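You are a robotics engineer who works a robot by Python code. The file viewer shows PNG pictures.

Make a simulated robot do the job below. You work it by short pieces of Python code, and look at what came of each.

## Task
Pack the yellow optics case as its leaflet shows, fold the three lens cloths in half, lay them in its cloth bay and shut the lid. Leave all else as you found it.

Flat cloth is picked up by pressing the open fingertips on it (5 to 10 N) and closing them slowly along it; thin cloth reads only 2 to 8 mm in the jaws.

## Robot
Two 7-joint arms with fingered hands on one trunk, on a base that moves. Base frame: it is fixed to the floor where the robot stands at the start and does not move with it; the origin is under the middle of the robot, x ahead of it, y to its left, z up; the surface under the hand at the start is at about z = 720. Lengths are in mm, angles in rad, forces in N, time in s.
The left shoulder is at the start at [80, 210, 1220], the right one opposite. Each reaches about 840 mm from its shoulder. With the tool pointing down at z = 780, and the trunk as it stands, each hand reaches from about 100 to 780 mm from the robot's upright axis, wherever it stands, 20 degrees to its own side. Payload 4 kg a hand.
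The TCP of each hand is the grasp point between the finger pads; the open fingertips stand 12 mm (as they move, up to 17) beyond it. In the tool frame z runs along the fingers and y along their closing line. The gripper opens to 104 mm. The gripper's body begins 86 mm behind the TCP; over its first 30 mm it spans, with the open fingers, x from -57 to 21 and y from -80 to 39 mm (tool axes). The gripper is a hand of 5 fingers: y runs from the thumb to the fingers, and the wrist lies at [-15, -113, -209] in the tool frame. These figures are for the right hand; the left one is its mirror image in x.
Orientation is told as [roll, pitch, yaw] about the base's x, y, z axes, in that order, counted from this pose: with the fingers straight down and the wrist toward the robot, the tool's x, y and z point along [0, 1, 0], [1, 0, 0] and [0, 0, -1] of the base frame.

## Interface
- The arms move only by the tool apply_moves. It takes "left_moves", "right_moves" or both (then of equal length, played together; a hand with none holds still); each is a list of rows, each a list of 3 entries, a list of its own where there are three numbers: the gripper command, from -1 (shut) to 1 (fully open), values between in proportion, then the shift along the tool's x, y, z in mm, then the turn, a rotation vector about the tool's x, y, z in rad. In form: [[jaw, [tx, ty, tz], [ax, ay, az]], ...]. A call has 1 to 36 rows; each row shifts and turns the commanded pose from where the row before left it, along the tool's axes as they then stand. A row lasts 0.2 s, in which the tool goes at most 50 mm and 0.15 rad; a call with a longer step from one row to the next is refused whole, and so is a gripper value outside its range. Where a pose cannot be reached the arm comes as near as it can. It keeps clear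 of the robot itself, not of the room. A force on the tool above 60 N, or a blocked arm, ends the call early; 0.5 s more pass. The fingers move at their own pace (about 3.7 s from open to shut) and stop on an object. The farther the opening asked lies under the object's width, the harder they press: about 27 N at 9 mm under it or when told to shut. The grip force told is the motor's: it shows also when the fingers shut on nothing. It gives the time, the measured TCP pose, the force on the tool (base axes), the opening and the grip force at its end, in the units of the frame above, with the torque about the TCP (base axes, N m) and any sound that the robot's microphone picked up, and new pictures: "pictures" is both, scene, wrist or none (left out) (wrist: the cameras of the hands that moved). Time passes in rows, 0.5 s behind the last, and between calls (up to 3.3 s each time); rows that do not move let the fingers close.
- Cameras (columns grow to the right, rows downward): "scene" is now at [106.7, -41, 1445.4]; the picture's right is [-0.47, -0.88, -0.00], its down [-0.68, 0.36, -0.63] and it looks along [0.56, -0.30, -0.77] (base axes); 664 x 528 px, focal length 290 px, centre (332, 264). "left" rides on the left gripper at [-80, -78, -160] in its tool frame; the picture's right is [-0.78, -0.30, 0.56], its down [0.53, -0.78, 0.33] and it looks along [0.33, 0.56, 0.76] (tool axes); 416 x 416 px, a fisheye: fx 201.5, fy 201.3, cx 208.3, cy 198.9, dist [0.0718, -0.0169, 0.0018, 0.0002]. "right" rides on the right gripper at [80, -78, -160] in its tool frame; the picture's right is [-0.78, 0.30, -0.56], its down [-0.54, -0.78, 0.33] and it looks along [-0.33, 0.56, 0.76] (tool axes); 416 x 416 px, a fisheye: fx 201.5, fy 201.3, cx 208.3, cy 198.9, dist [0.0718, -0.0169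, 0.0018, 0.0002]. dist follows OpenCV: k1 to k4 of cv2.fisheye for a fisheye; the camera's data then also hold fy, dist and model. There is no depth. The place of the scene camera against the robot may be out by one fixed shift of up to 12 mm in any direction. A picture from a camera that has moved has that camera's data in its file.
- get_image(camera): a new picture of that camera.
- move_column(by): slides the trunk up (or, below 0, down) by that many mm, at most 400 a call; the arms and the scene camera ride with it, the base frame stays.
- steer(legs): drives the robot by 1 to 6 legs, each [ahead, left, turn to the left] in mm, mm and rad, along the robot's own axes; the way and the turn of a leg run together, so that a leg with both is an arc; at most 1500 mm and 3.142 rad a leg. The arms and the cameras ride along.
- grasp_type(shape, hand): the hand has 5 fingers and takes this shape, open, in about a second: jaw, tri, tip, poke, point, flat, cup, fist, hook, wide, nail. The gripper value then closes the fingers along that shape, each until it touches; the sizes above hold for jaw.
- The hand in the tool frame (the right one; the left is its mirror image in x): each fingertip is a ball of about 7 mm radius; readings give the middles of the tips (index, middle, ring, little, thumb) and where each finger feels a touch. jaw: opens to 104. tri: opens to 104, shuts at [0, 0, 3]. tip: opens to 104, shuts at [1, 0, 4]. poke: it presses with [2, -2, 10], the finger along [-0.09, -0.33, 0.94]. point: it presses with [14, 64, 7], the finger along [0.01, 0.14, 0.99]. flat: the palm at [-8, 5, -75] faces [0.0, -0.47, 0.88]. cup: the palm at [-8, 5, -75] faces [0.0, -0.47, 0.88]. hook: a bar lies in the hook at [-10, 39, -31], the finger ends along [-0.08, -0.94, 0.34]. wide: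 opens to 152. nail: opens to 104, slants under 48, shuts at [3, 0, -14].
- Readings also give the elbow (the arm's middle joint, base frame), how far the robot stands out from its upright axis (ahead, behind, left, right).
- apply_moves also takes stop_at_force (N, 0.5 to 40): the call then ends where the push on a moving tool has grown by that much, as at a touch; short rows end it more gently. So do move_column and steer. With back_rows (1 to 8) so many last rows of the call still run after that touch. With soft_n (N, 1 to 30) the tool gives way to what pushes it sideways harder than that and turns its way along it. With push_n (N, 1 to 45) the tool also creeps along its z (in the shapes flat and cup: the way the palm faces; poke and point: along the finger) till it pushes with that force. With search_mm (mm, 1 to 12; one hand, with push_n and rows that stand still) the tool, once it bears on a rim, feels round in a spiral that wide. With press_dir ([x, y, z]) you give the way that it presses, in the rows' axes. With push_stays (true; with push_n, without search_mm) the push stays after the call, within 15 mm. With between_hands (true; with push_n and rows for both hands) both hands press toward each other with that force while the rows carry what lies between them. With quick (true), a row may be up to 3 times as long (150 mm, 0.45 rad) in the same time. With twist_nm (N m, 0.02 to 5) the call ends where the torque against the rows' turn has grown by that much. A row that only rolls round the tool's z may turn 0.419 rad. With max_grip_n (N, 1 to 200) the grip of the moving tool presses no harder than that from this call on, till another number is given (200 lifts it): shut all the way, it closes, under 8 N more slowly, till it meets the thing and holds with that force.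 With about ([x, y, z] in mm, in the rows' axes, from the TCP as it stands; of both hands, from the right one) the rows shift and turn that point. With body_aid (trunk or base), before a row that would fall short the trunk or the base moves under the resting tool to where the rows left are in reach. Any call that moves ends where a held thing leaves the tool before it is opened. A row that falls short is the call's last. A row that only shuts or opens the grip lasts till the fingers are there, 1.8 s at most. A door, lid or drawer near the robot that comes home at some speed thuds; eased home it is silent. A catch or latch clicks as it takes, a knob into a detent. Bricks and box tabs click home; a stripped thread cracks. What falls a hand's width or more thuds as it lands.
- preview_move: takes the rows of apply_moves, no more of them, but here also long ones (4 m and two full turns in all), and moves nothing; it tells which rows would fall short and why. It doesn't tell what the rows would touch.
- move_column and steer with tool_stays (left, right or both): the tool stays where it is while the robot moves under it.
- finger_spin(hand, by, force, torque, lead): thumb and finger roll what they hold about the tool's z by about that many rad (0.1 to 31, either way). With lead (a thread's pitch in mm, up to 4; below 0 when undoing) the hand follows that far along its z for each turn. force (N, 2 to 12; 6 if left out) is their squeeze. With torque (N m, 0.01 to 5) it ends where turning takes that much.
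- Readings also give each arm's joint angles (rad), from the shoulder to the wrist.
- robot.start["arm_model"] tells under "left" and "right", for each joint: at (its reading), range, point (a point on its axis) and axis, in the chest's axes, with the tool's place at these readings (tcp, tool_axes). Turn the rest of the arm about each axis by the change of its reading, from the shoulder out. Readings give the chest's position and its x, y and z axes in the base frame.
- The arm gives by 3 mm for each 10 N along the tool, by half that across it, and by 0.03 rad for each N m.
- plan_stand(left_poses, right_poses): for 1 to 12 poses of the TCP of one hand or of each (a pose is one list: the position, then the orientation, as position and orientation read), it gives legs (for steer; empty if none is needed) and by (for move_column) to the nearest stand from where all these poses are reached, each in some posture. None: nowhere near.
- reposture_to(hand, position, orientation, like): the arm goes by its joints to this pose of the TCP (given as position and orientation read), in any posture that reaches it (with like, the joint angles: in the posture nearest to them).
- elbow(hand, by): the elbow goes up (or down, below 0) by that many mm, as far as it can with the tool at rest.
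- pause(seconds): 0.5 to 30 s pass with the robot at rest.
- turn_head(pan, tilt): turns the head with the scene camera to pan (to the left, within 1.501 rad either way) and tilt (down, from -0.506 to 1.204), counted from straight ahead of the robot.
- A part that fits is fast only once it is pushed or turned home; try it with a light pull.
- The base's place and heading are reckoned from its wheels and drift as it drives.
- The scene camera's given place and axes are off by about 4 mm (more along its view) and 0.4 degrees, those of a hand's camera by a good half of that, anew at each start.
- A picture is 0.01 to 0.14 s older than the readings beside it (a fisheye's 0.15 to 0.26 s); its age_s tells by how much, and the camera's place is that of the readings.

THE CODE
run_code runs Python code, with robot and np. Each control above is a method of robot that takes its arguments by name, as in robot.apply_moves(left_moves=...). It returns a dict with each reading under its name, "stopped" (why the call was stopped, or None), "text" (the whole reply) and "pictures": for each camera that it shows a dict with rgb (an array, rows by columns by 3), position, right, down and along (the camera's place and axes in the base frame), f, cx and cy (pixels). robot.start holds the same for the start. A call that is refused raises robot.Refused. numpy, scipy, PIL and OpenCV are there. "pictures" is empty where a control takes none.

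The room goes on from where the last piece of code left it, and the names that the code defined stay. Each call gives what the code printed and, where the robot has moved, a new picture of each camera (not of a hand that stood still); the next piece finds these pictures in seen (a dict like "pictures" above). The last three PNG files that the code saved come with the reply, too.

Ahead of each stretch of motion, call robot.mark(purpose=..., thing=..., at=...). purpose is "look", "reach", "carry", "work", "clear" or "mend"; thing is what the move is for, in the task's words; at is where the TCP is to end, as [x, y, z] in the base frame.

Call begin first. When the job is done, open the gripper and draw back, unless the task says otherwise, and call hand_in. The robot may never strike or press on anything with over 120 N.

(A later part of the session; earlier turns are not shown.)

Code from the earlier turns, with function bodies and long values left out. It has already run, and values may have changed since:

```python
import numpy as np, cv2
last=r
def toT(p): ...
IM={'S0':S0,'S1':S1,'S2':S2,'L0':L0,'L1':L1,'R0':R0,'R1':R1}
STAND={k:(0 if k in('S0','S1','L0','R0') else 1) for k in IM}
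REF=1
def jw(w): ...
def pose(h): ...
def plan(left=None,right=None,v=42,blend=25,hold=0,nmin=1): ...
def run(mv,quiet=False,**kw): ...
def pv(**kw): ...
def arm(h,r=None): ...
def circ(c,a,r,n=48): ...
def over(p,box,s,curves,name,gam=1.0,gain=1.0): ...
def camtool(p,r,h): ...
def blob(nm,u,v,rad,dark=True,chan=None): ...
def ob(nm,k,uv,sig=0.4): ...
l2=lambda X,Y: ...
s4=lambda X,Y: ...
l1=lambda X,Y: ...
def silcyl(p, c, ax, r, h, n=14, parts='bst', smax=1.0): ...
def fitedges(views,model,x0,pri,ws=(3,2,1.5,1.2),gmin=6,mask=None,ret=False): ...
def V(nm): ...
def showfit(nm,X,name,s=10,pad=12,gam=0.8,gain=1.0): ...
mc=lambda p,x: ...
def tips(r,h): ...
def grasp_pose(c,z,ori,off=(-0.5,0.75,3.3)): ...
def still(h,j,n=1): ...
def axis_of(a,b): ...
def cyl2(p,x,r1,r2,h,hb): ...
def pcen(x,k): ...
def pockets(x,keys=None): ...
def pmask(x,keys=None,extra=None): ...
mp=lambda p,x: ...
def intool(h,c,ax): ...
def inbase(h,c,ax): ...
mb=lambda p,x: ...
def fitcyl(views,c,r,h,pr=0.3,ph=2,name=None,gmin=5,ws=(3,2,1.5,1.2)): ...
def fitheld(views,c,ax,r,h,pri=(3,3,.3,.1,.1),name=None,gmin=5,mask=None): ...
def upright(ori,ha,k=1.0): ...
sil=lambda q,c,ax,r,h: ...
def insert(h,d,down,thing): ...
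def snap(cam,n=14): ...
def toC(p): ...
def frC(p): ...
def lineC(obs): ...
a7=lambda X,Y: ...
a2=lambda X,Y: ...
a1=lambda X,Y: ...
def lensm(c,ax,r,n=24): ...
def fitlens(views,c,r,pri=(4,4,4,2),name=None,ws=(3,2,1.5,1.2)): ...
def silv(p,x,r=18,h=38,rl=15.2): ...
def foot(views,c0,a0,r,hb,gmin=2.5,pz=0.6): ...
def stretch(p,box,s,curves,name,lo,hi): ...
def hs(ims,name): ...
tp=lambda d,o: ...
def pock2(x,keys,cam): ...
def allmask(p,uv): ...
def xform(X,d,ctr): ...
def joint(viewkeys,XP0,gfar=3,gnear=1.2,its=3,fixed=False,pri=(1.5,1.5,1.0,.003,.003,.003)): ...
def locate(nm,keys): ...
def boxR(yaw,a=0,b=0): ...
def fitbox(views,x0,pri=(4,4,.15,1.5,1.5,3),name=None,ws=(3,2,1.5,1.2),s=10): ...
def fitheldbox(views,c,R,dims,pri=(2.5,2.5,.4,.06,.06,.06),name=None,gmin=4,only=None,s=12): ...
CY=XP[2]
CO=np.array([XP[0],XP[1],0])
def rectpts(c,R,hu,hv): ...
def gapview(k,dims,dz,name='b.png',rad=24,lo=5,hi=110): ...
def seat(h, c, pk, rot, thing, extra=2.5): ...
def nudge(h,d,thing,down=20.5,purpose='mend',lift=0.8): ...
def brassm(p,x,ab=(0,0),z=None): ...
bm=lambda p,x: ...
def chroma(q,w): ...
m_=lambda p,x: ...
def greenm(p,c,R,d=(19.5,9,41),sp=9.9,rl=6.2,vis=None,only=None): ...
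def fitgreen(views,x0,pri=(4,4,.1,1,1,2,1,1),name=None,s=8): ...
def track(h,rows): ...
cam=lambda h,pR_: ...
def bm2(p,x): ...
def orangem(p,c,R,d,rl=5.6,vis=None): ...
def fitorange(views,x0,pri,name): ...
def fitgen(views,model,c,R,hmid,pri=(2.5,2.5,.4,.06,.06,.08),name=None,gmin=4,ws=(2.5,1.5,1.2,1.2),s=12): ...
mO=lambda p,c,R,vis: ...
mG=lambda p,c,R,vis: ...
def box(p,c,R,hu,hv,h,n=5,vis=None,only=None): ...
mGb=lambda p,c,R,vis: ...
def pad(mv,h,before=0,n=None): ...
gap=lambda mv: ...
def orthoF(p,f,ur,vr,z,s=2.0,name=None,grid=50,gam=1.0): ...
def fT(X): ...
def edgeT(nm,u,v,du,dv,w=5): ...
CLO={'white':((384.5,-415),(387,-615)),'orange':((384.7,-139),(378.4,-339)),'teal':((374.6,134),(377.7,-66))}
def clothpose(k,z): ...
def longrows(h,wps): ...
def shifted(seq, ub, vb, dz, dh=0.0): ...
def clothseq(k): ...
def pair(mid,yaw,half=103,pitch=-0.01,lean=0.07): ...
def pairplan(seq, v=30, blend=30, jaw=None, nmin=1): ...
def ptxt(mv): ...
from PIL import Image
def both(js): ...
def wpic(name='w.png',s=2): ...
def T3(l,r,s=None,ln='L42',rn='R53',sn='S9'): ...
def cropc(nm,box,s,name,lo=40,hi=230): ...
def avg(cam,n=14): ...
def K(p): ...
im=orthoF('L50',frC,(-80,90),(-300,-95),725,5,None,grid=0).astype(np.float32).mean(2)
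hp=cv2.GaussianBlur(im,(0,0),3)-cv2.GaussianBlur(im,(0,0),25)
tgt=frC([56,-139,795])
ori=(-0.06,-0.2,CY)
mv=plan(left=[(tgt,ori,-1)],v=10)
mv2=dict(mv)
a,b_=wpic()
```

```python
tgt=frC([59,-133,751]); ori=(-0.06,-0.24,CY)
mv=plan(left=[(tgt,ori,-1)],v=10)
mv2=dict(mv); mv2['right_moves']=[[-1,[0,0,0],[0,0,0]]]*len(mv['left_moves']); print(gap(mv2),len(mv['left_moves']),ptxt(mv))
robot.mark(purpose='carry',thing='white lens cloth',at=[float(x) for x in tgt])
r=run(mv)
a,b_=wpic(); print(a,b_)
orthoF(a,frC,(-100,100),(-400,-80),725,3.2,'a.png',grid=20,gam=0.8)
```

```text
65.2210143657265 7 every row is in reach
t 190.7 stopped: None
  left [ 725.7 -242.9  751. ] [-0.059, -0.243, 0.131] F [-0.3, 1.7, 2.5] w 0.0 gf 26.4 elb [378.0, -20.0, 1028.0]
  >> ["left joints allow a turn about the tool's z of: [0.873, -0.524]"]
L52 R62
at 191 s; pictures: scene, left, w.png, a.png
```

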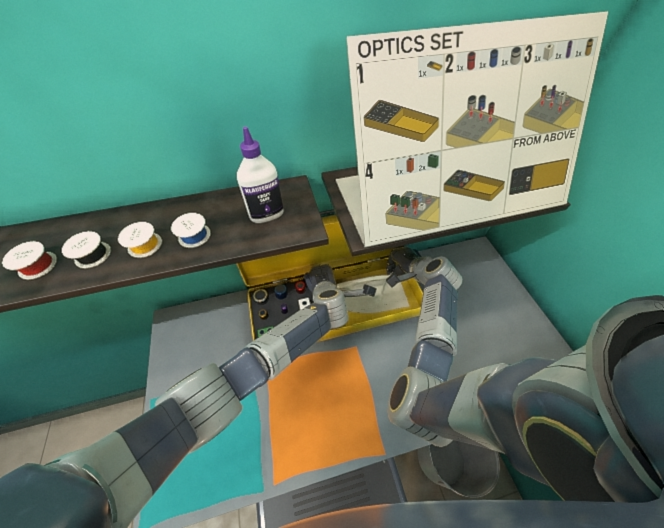

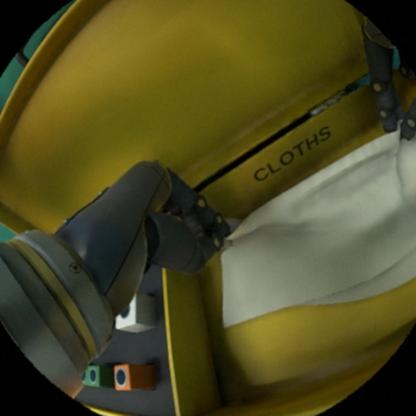

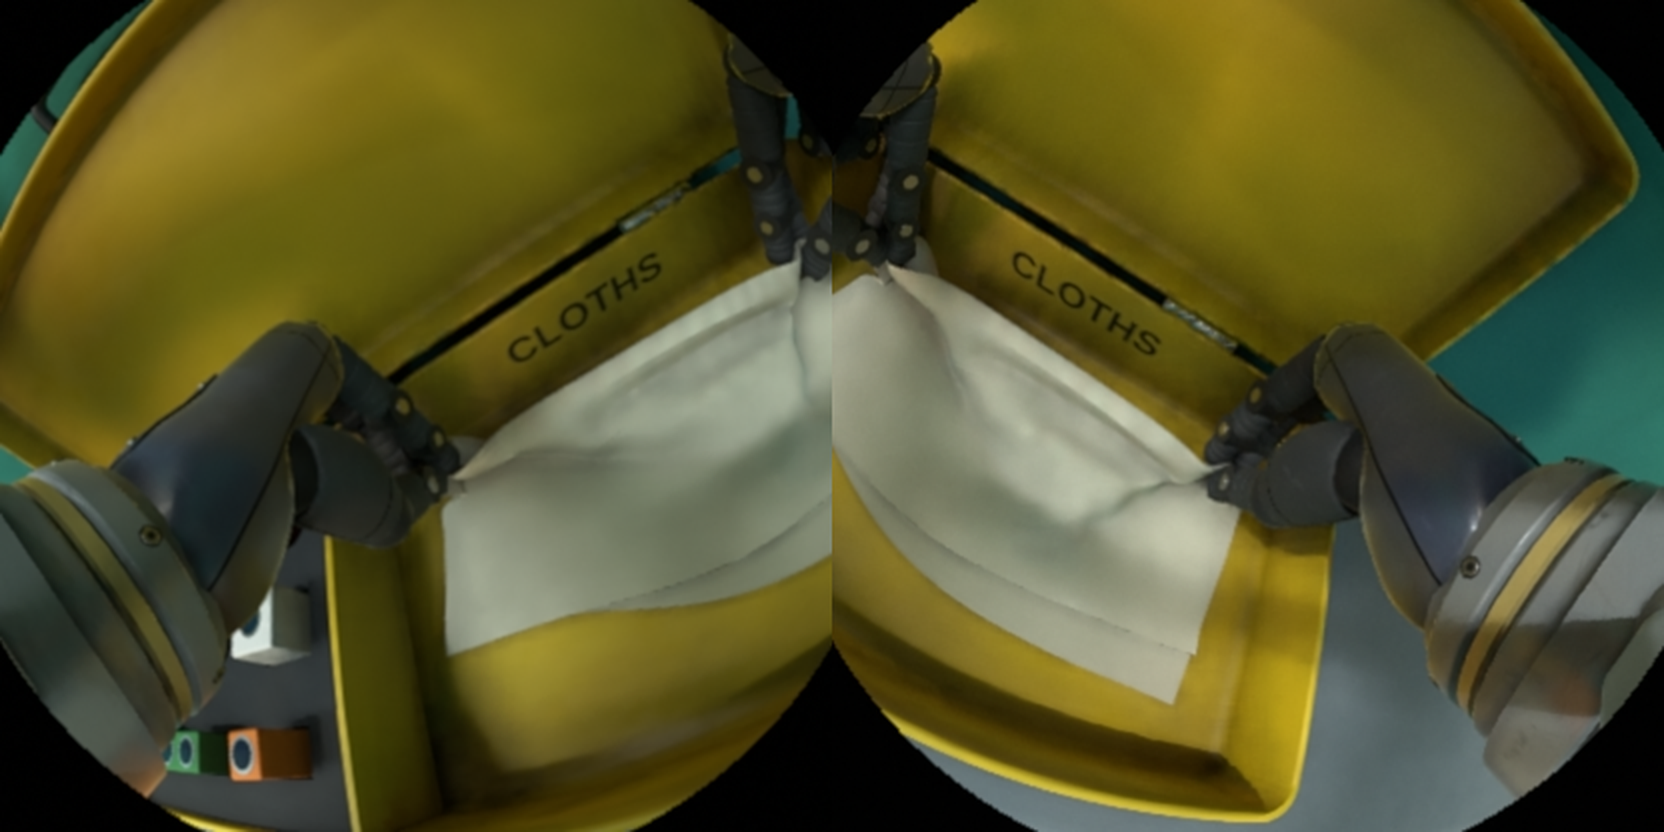

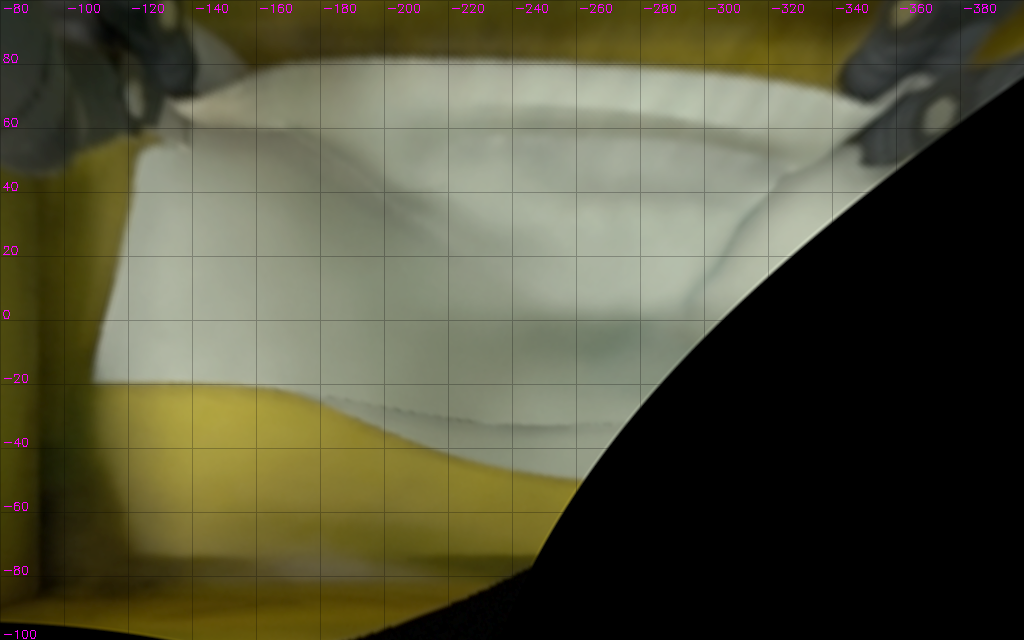

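```python
pl,ol=pose('left'); pr,orr=pose('right')
robot.mark(purpose='clear',thing='white lens cloth',at=[float(x) for x in frC([25,-340,810])])
r=run(both([jw(16)]))
print(r['left_fingertips'],r['right_fingertips'])
seq=[(frC([48,-237,785]),CY,K(-0.18)),(frC([15,-237,812]),CY,K(-0.12))]
mv=pairplan(seq,v=16,blend=15,jaw=[jw(18),jw(26)])
print(len(mv['left_moves']),gap(mv))
r=run(mv)
a,b_=wpic(); print(a,b_)
orthoF(a,frC,(-100,100),(-400,-80),727,3.2,'a.png',grid=20,gam=0.8); orthoF(b_,frC,(-100,100),(-400,-80),727,3.2,'b.png',grid=20,gam=0.8)
```

```text
t 192.0 stopped: None
  left [ 720.5 -244.6  749.8] [-0.058, -0.248, 0.131] F [-12.4, -1.2, 0.5] w 16.2 gf 0.0 elb [376.0, -21.0, 1027.0]
  right [ 744.7 -450.2  752.4] [0.058, -0.162, 0.136] F [0.3, -1.7, 0.7] w 17.5 gf 0.0 elb [342.0, -356.0, 991.0]
  >> ["left joints allow a turn about the tool's z of: [0.873, -0.524]", "right joints allow a turn about the tool's z of: [2.443, -1.396]"]
[[-8.6, 15.5, 3.3], [8.7, 14.5, 3.6], [25.1, -7.7, -55.1], [36.3, -8.3, -61.9], [0.2, -16.5, 3.0]] [[9.1, 14.8, 4.3], [-8.8, 16.1, 4.0], [-24.9, -5.7, -56.2], [-35.8, -7.8, -61.6], [-0.9, -15.7, 3.5]]
7 66.47639568378958
t 193.8 stopped: None
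  left [ 687.6 -246.8  813. ] [-0.061, -0.115, 0.134] F [0.4, 1.2, 0.5] w 25.5 gf 0.1 elb [362.0, 1.0, 1016.0]
  right [ 710.9 -454.   811.7] [0.061, -0.122, 0.133] F [0.9, 0.1, -1.0] w 26.5 gf 0.0 elb [309.0, -363.0, 983.0]
  >> ["left joints allow a turn about the tool's z of: [2.269, -1.047]", "right joints allow a turn about the tool's z of: [3.316, -2.618]"]
L53 R63
at 194 s; pictures: scene, right, left, w.png, a.png, b.png
```

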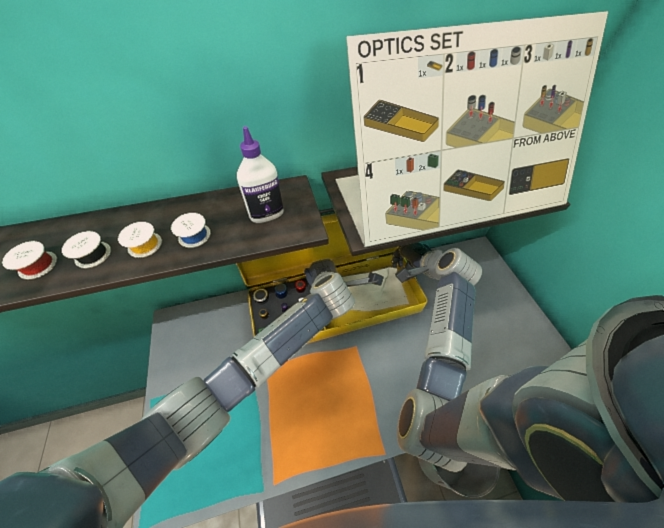

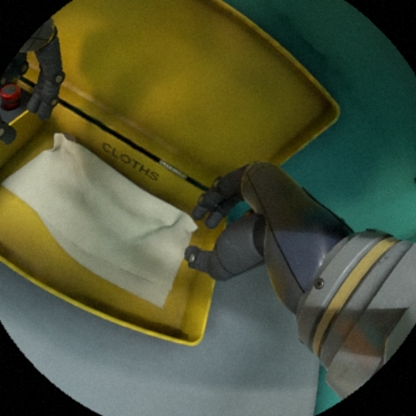

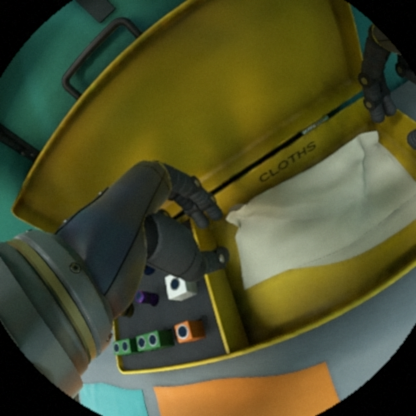

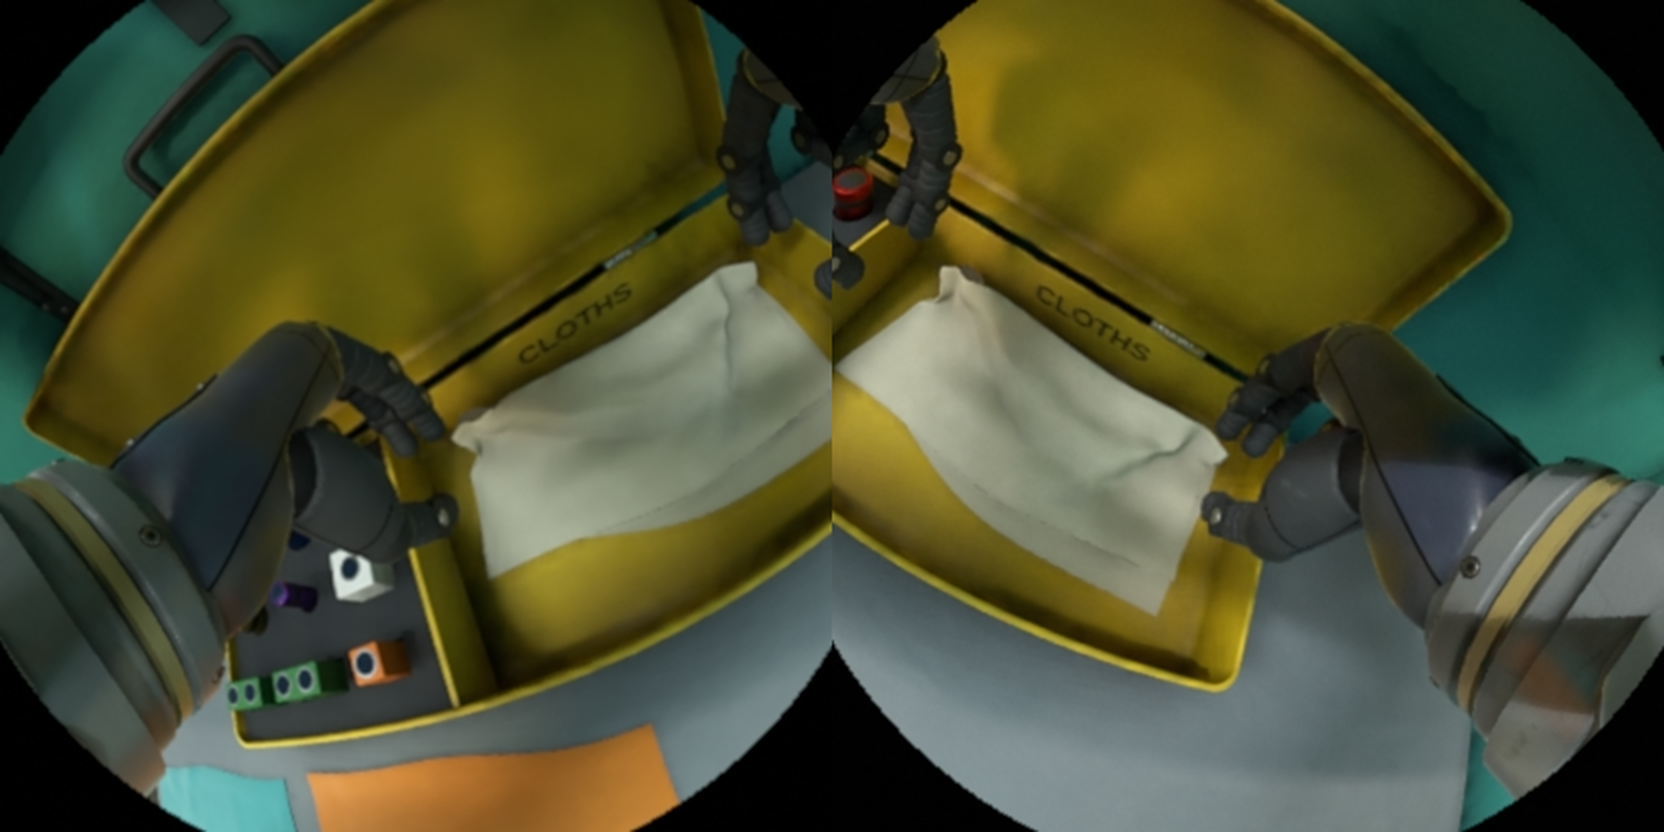

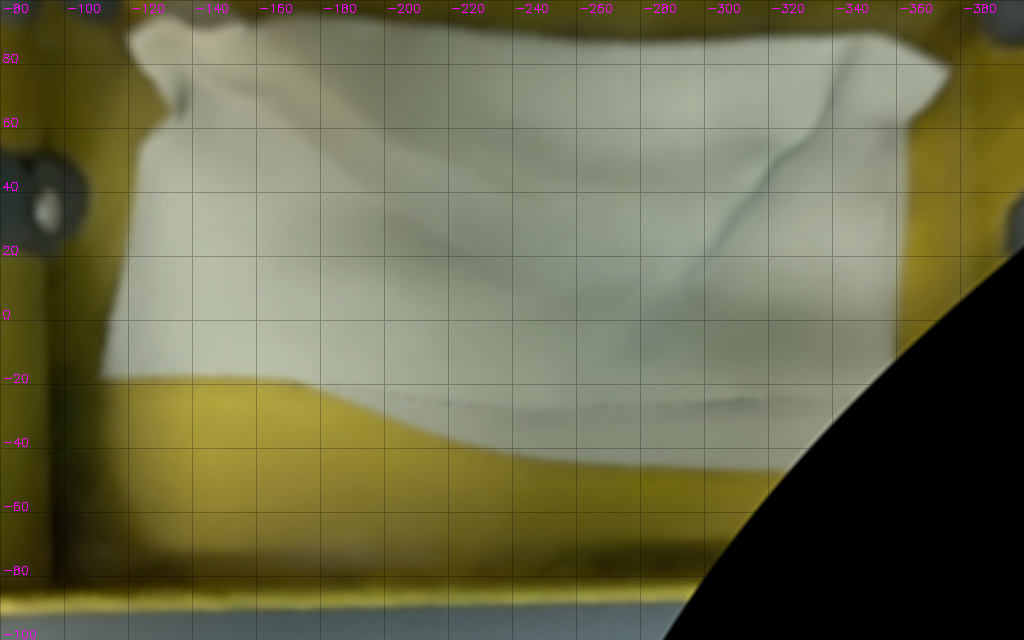

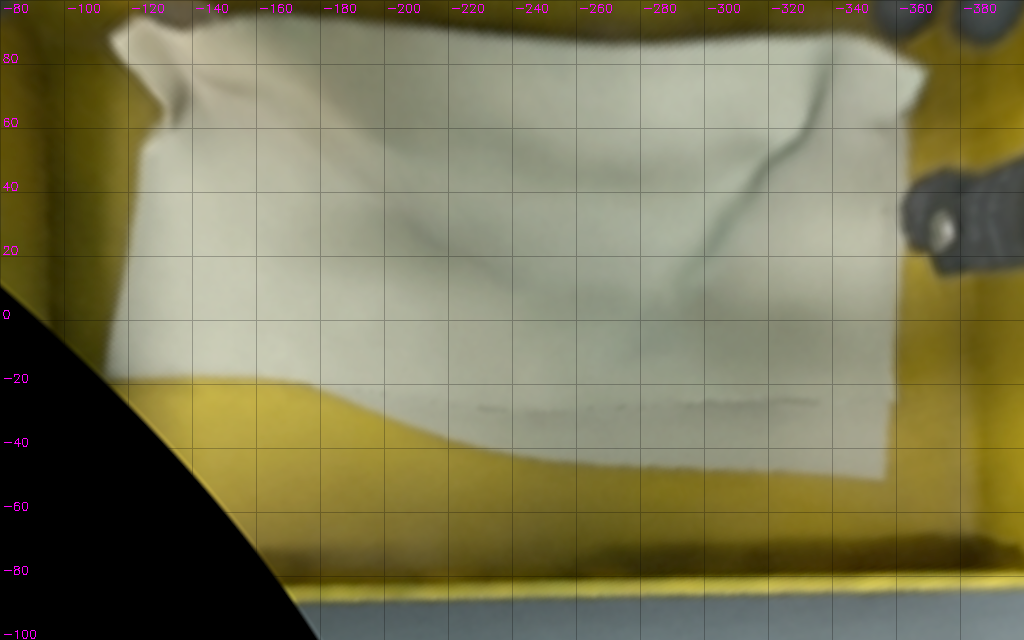

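```python
print(CO,CY)
A=orthoF('L53',frC,(-120,120),(-410,110),775,2.2,None,grid=20,gam=0.8); B=orthoF('L48',frC,(-120,120),(-410,110),775,2.2,None,grid=20,gam=0.8)
Image.fromarray(np.vstack([A,B])).save('a.png')
A=orthoF('R63',frC,(-120,120),(-410,110),775,2.2,None,grid=20,gam=0.8); B=orthoF('R59',frC,(-120,120),(-410,110),775,2.2,None,grid=20,gam=0.8)
Image.fromarray(np.vstack([A,B])).save('b.png')
```

```text
[ 649.23 -118.92    0.  ] 0.1360473986210708
at 194 s; pictures: a.png, b.png
```

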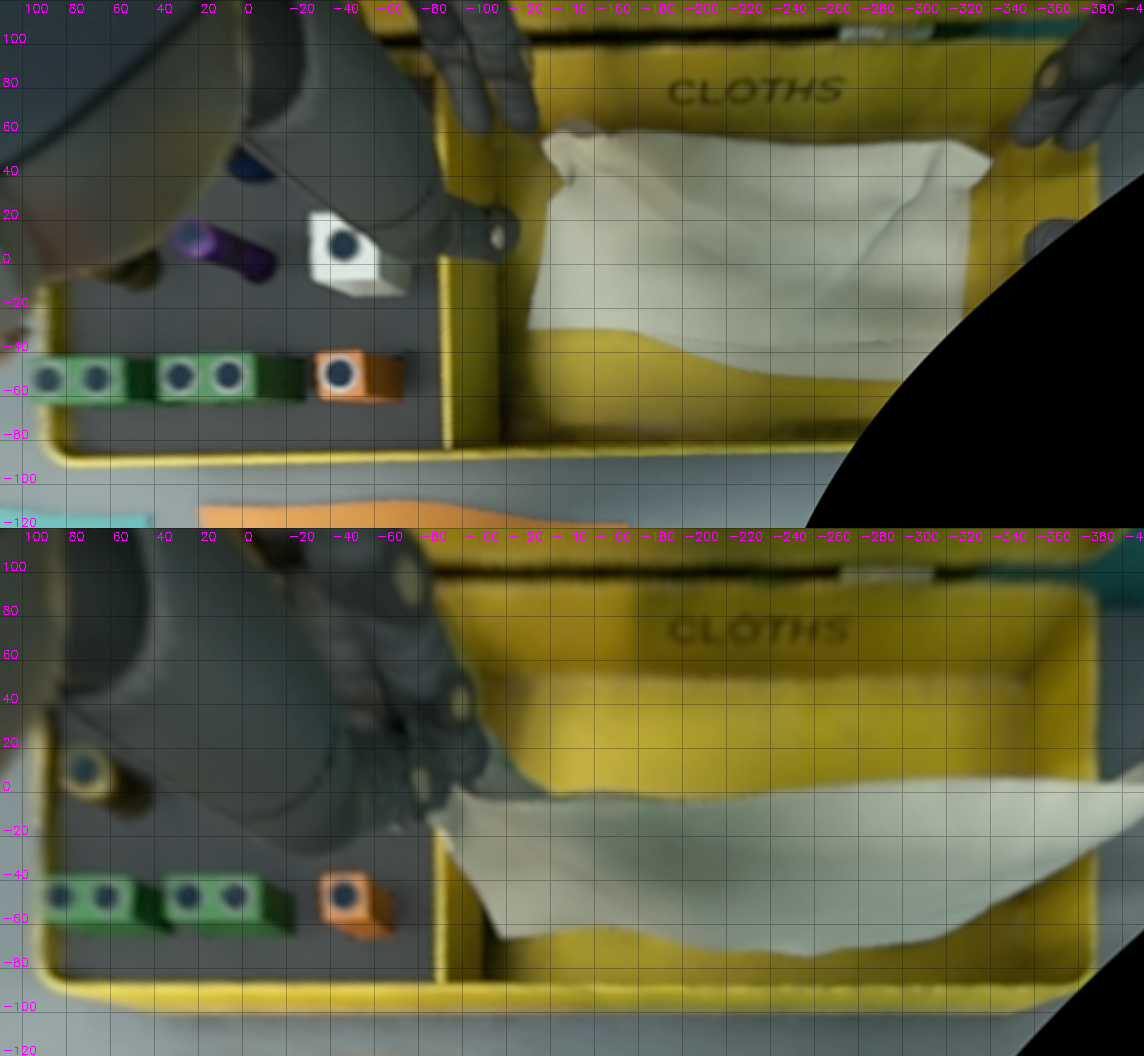

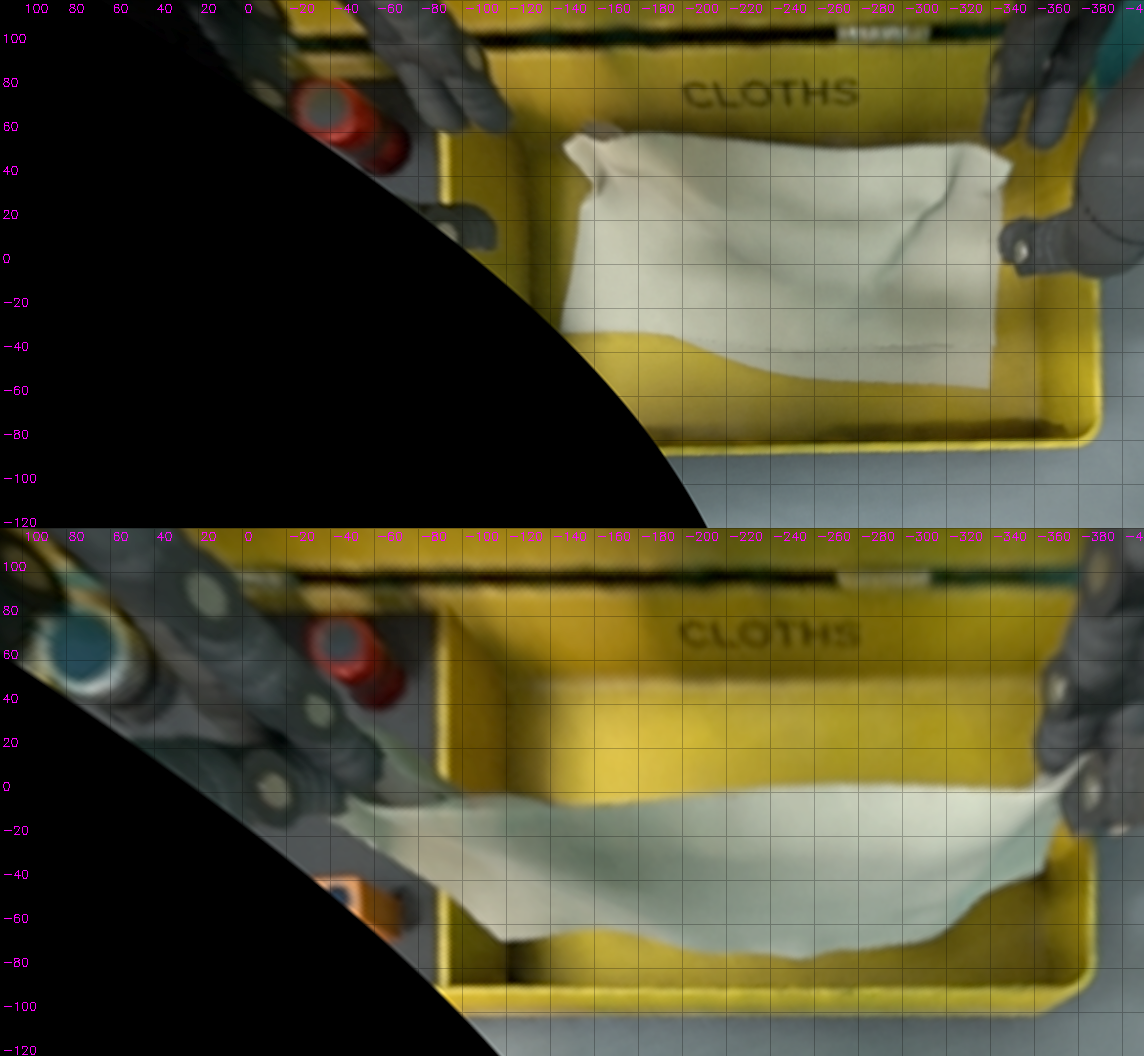

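```python
CO_old,CY_old=CO.copy(),CY
CO=frC([0.3,-0.5,0]); CY=0.155; CU=np.array([np.cos(CY),np.sin(CY),0]); CV=np.array([-np.sin(CY),np.cos(CY),0])
A=orthoF('L53',frC,(-120,120),(-410,110),775,2.2,None,grid=20,gam=0.8); B=orthoF('R63',frC,(-120,120),(-410,110),775,2.2,None,grid=20,gam=0.8)
Image.fromarray(np.vstack([A,B])).save('a.png')
c=snap('scene'); orthoF(c,fT,(220,560),(-400,200),721,1.8,'b.png')
m,y=clothpose('orange',762); print(m,y)
seq=[(frC([-95,-212,828]),CY,K(-0.07)),(m+[0,0,28],y,dict(half=103,pitch=-0.02)),(m,y,dict(half=103,pitch=-0.02))]
mv=pairplan(seq,v=36,blend=40,jaw=[jw(40),jw(44),jw(44)])
print(len(mv['left_moves']),gap(mv),ptxt(mv))
print([toC(a_[0]).round(0).tolist() for a_ in track('left',mv['left_moves'])])
```

```text
[ 407.23 -192.01  762.  ] 0.0875104124266648
13 61.52360079801731 every row is in reach
[[8.0, -130.0, 814.0], [-14.0, -125.0, 817.0], [-48.0, -118.0, 822.0], [-81.0, -110.0, 825.0], [-108.0, -92.0, 824.0], [-130.0, -66.0, 819.0], [-152.0, -40.0, 813.0], [-174.0, -14.0, 808.0], [-196.0, 12.0, 802.0], [-218.0, 38.0, 796.0], [-237.0, 60.0, 786.0], [-243.0, 67.0, 770.0], [-244.0, 68.0, 762.0]]
at 194 s; pictures: scene, a.png, b.png
```

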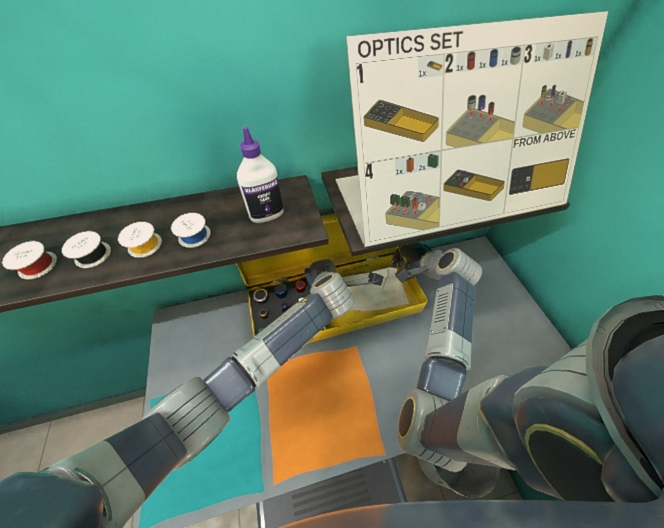

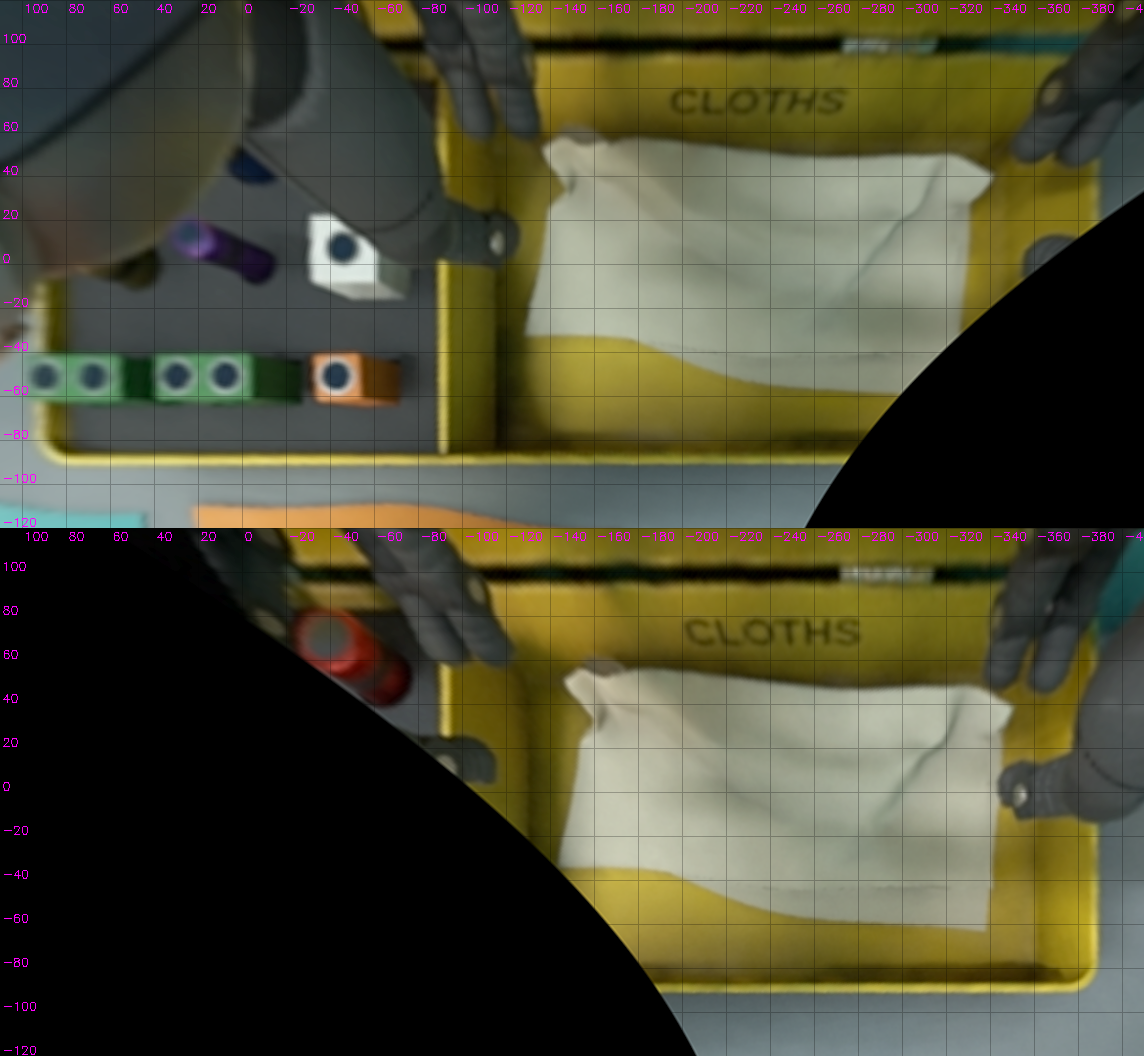

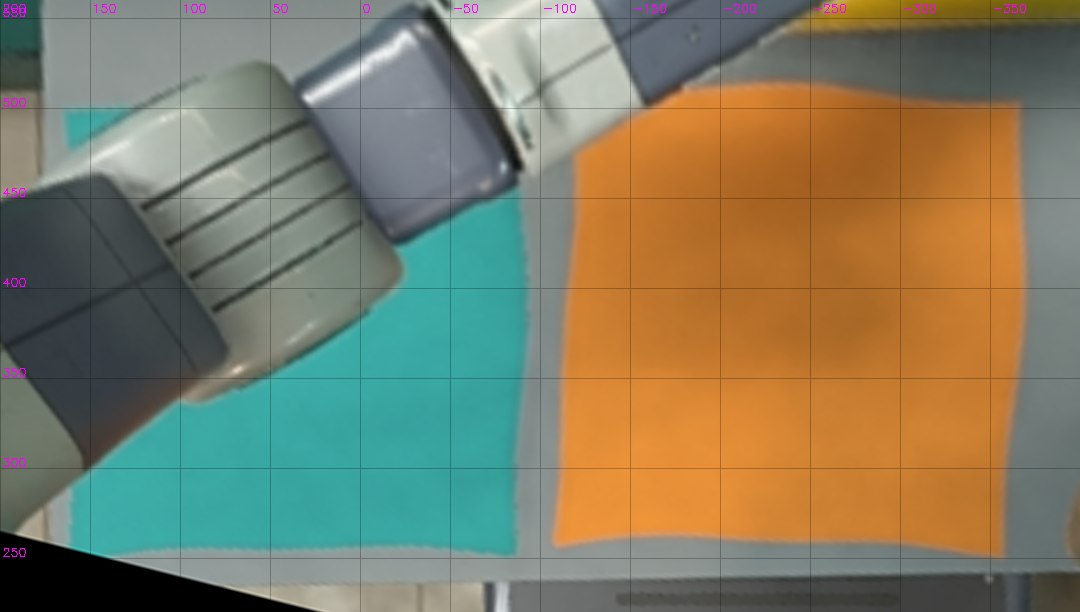

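```python
seq=[(frC([-95,-212,828]),0.13,dict(half=106,pitch=-0.07)),(m+[0,0,28],y,dict(half=105,pitch=-0.02)),(m,y,dict(half=103,pitch=-0.02))]
mv=pairplan(seq,v=36,blend=40,jaw=[jw(40),jw(44),jw(44)])
print(len(mv['left_moves']),gap(mv),ptxt(mv))
robot.mark(purpose='reach',thing='orange lens cloth',at=[float(x) for x in pair(m,y)[1][0]])
r=run(mv,max_grip_n=12)
a,b_=wpic(); print(a,b_,last['right_joint angles'],last['left_joint angles'])
print(toT(pose('left')[0]),toT(pose('right')[0]))
A=orthoF(a,fT,(230,540),(-400,-80),721,2,None,grid=20);B=orthoF(b_,fT,(230,540),(-400,-80),721,2,None,grid=20); Image.fromarray(np.hstack([A,B])).save('a.png')
```

```text
13 68.77355110748572 every row is in reach
t 197.5 stopped: None
  left [398.3 -89.7 762.7] [-0.07, -0.021, 0.094] F [-0.4, 1.0, 1.9] w 42.7 gf 0.1 elb [21.0, 56.0, 1057.9]
  right [ 415.8 -296.   763.4] [0.07, -0.019, 0.091] F [-0.8, -1.1, 0.3] w 43.7 gf 0.1 elb [35.0, -394.0, 1094.0]
  >> ["left joints allow a turn about the tool's z of: [1.222, -0.698]", "right joints allow a turn about the tool's z of: [0.0, -1.222]"]
L54 R64 [0.134, -0.838, -0.225, 1.892, -0.262, -0.407, 0.216] [-0.248, -0.674, -0.335, 1.84, -0.714, -0.649, 0.902]
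[ 384.83 -136.35  762.7 ] [ 377.72 -343.27  763.4 ]
at 198 s; pictures: scene, right, left, w.png, a.png
```

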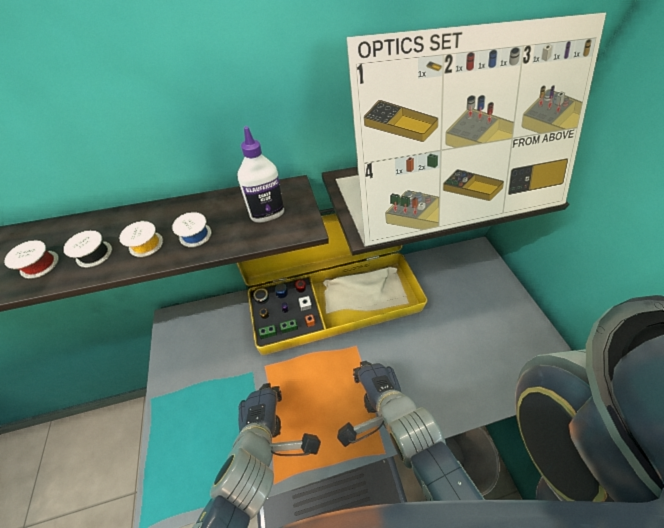

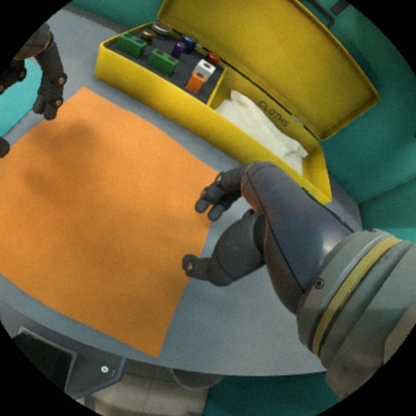

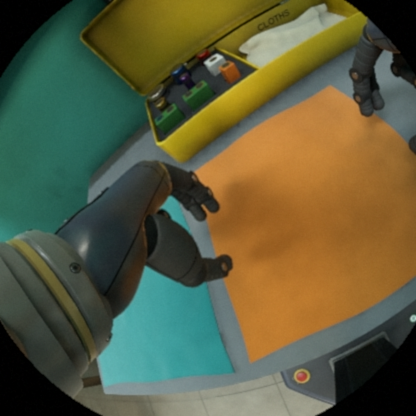

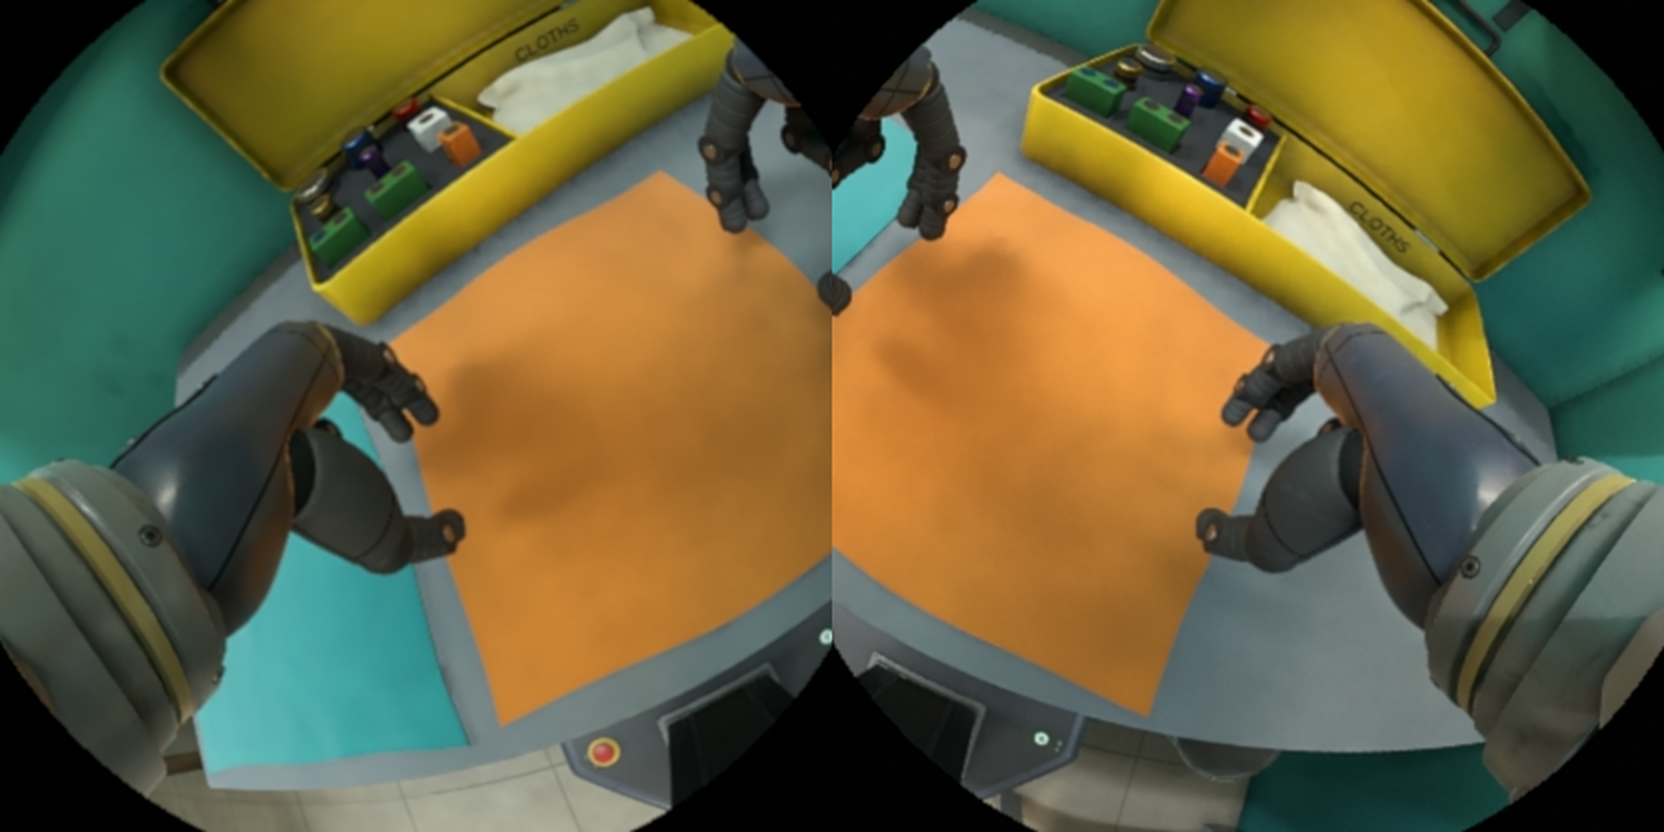

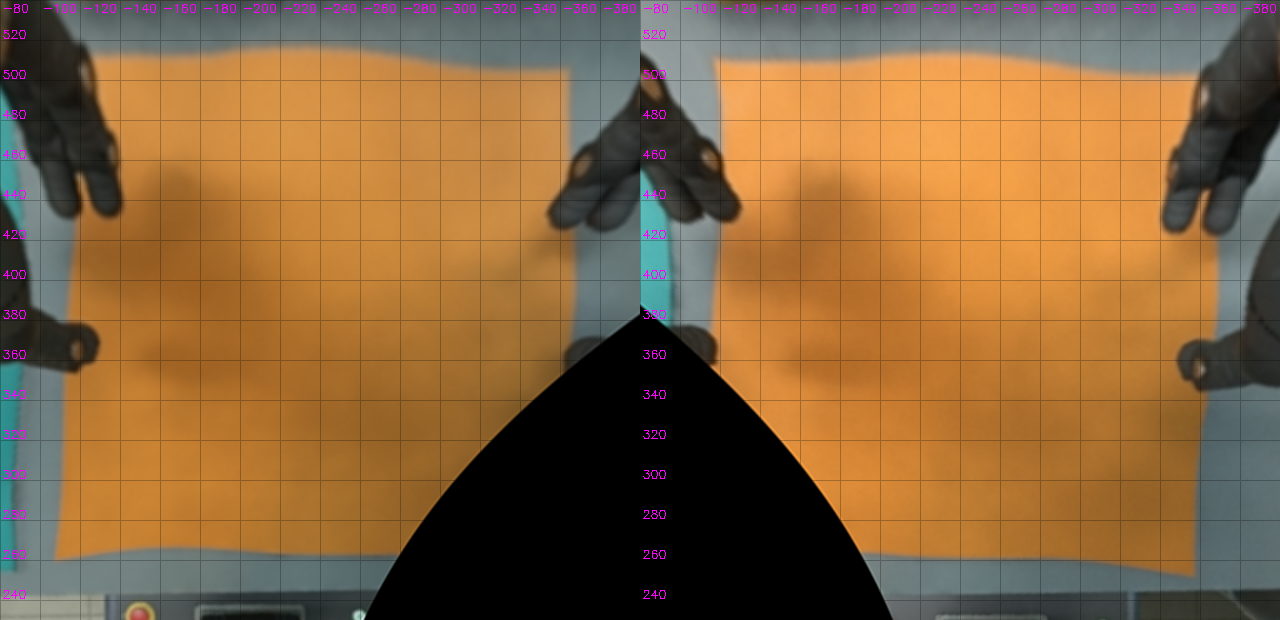

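```python
CLO['orange']=[(387,-141.5),(379.5,-341.5)]
m,y=clothpose('orange',733.5); print(m,y)
def KK(p,h=103,l=0.07): return dict(half=h,pitch=p,lean=l)
def carryseq(m,y):
    mc=toC(m)
    return [(m*[1,1,0]+[0,0,838],y,KK(-0.03,102,0.08)),
            (frC([0.5*(mc[0]-135),0.35*mc[1]+0.65*-237,862]),0.5*(y+CY),KK(-0.05,102,0.08)),
            (frC([-125,-237,862]),CY,KK(-0.08,102,0.08))]
seq=[(m,y,KK(-0.02))]+carryseq(m,y)
mv=pairplan(seq,v=30,blend=5); print(len(mv['left_moves']),gap(mv),ptxt(mv))
```

```text
[ 409.21 -194.29  733.5 ] 0.08151756330833826
15 68.83867262341658 every row is in reach
at 198 s; pictures: scene
```

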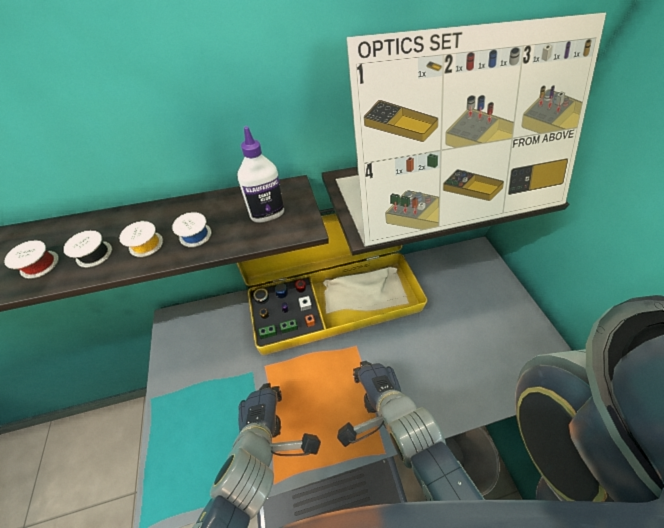

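```python
robot.mark(purpose='reach',thing='orange lens cloth',at=[float(x) for x in pair(m,y)[1][0]])
r=run(pairplan([(m,y,KK(-0.02))],v=15))
r=run(both([jw(44)]*4),push_n=9.5)
robot.mark(purpose='work',thing='orange lens cloth (pinch up)',at=[float(x) for x in pose('right')[0]])
r=run(both([-1]),push_n=9.5)
print(r['left_fingertips'],r['right_fingertips'])
a,b_=wpic(); print(a,b_)
A=orthoF(a,fT,(230,540),(-400,-80),721,2,None,grid=20);B=orthoF(b_,fT,(230,540),(-400,-80),721,2,None,grid=20); Image.fromarray(np.hstack([A,B])).save('a.png')
```

```text
t 198.4 stopped: None
  left [401.2 -91.9 733.6] [-0.07, -0.021, 0.079] F [-0.1, 1.4, 1.6] w 42.7 gf 0.1 elb [30.0, 51.0, 1050.0]
  right [ 418.  -297.7  733.6] [0.07, -0.021, 0.082] F [-0.3, 0.2, 0.5] w 43.7 gf 0.1 elb [44.0, -391.0, 1083.0]
  >> ["left joints allow a turn about the tool's z of: [1.222, -0.698]", "right joints allow a turn about the tool's z of: [0.0, -1.222]"]
t 199.7 stopped: None
  left [401.3 -92.  732.7] [-0.072, -0.021, 0.079] F [0.0, 2.3, 9.2] w 44.0 gf 0.1 elb [31.0, 51.0, 1049.0]
  right [ 417.9 -297.   732.5] [0.07, -0.017, 0.082] F [-0.5, -0.8, 10.5] w 43.5 gf 0.1 elb [46.0, -390.0, 1081.0]
  >> ["left joints allow a turn about the tool's z of: [1.047, -0.873]", "right joints allow a turn about the tool's z of: [0.0, -1.222]"]
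t 202.8 stopped: None
  left [399.5 -93.  730.2] [-0.072, -0.021, 0.079] F [-2.0, 0.0, 8.6] w 6.2 gf 12.3 elb [31.0, 50.0, 1049.0]
  right [ 416.  -296.1  730.8] [0.073, -0.019, 0.082] F [-4.9, 0.1, 11.1] w 6.2 gf 12.2 elb [45.0, -389.0, 1081.0]
  >> ["left joints allow a turn about the tool's z of: [1.047, -0.698]", "right joints allow a turn about the tool's z of: [0.0, -1.222]"]
[[-8.7, -3.4, 2.1], [8.9, 8.1, 1.7], [25.5, -6.4, -65.6], [37.1, -4.8, -69.6], [1.2, -8.4, -0.1]] [[6.9, -4.0, 1.9], [-9.4, 9.2, 1.1], [-24.4, -4.9, -65.2], [-36.8, -6.1, -69.9], [-1.0, -10.9, 0.8]]
L55 R65
at 203 s; pictures: scene, right, left, w.png, a.png
```

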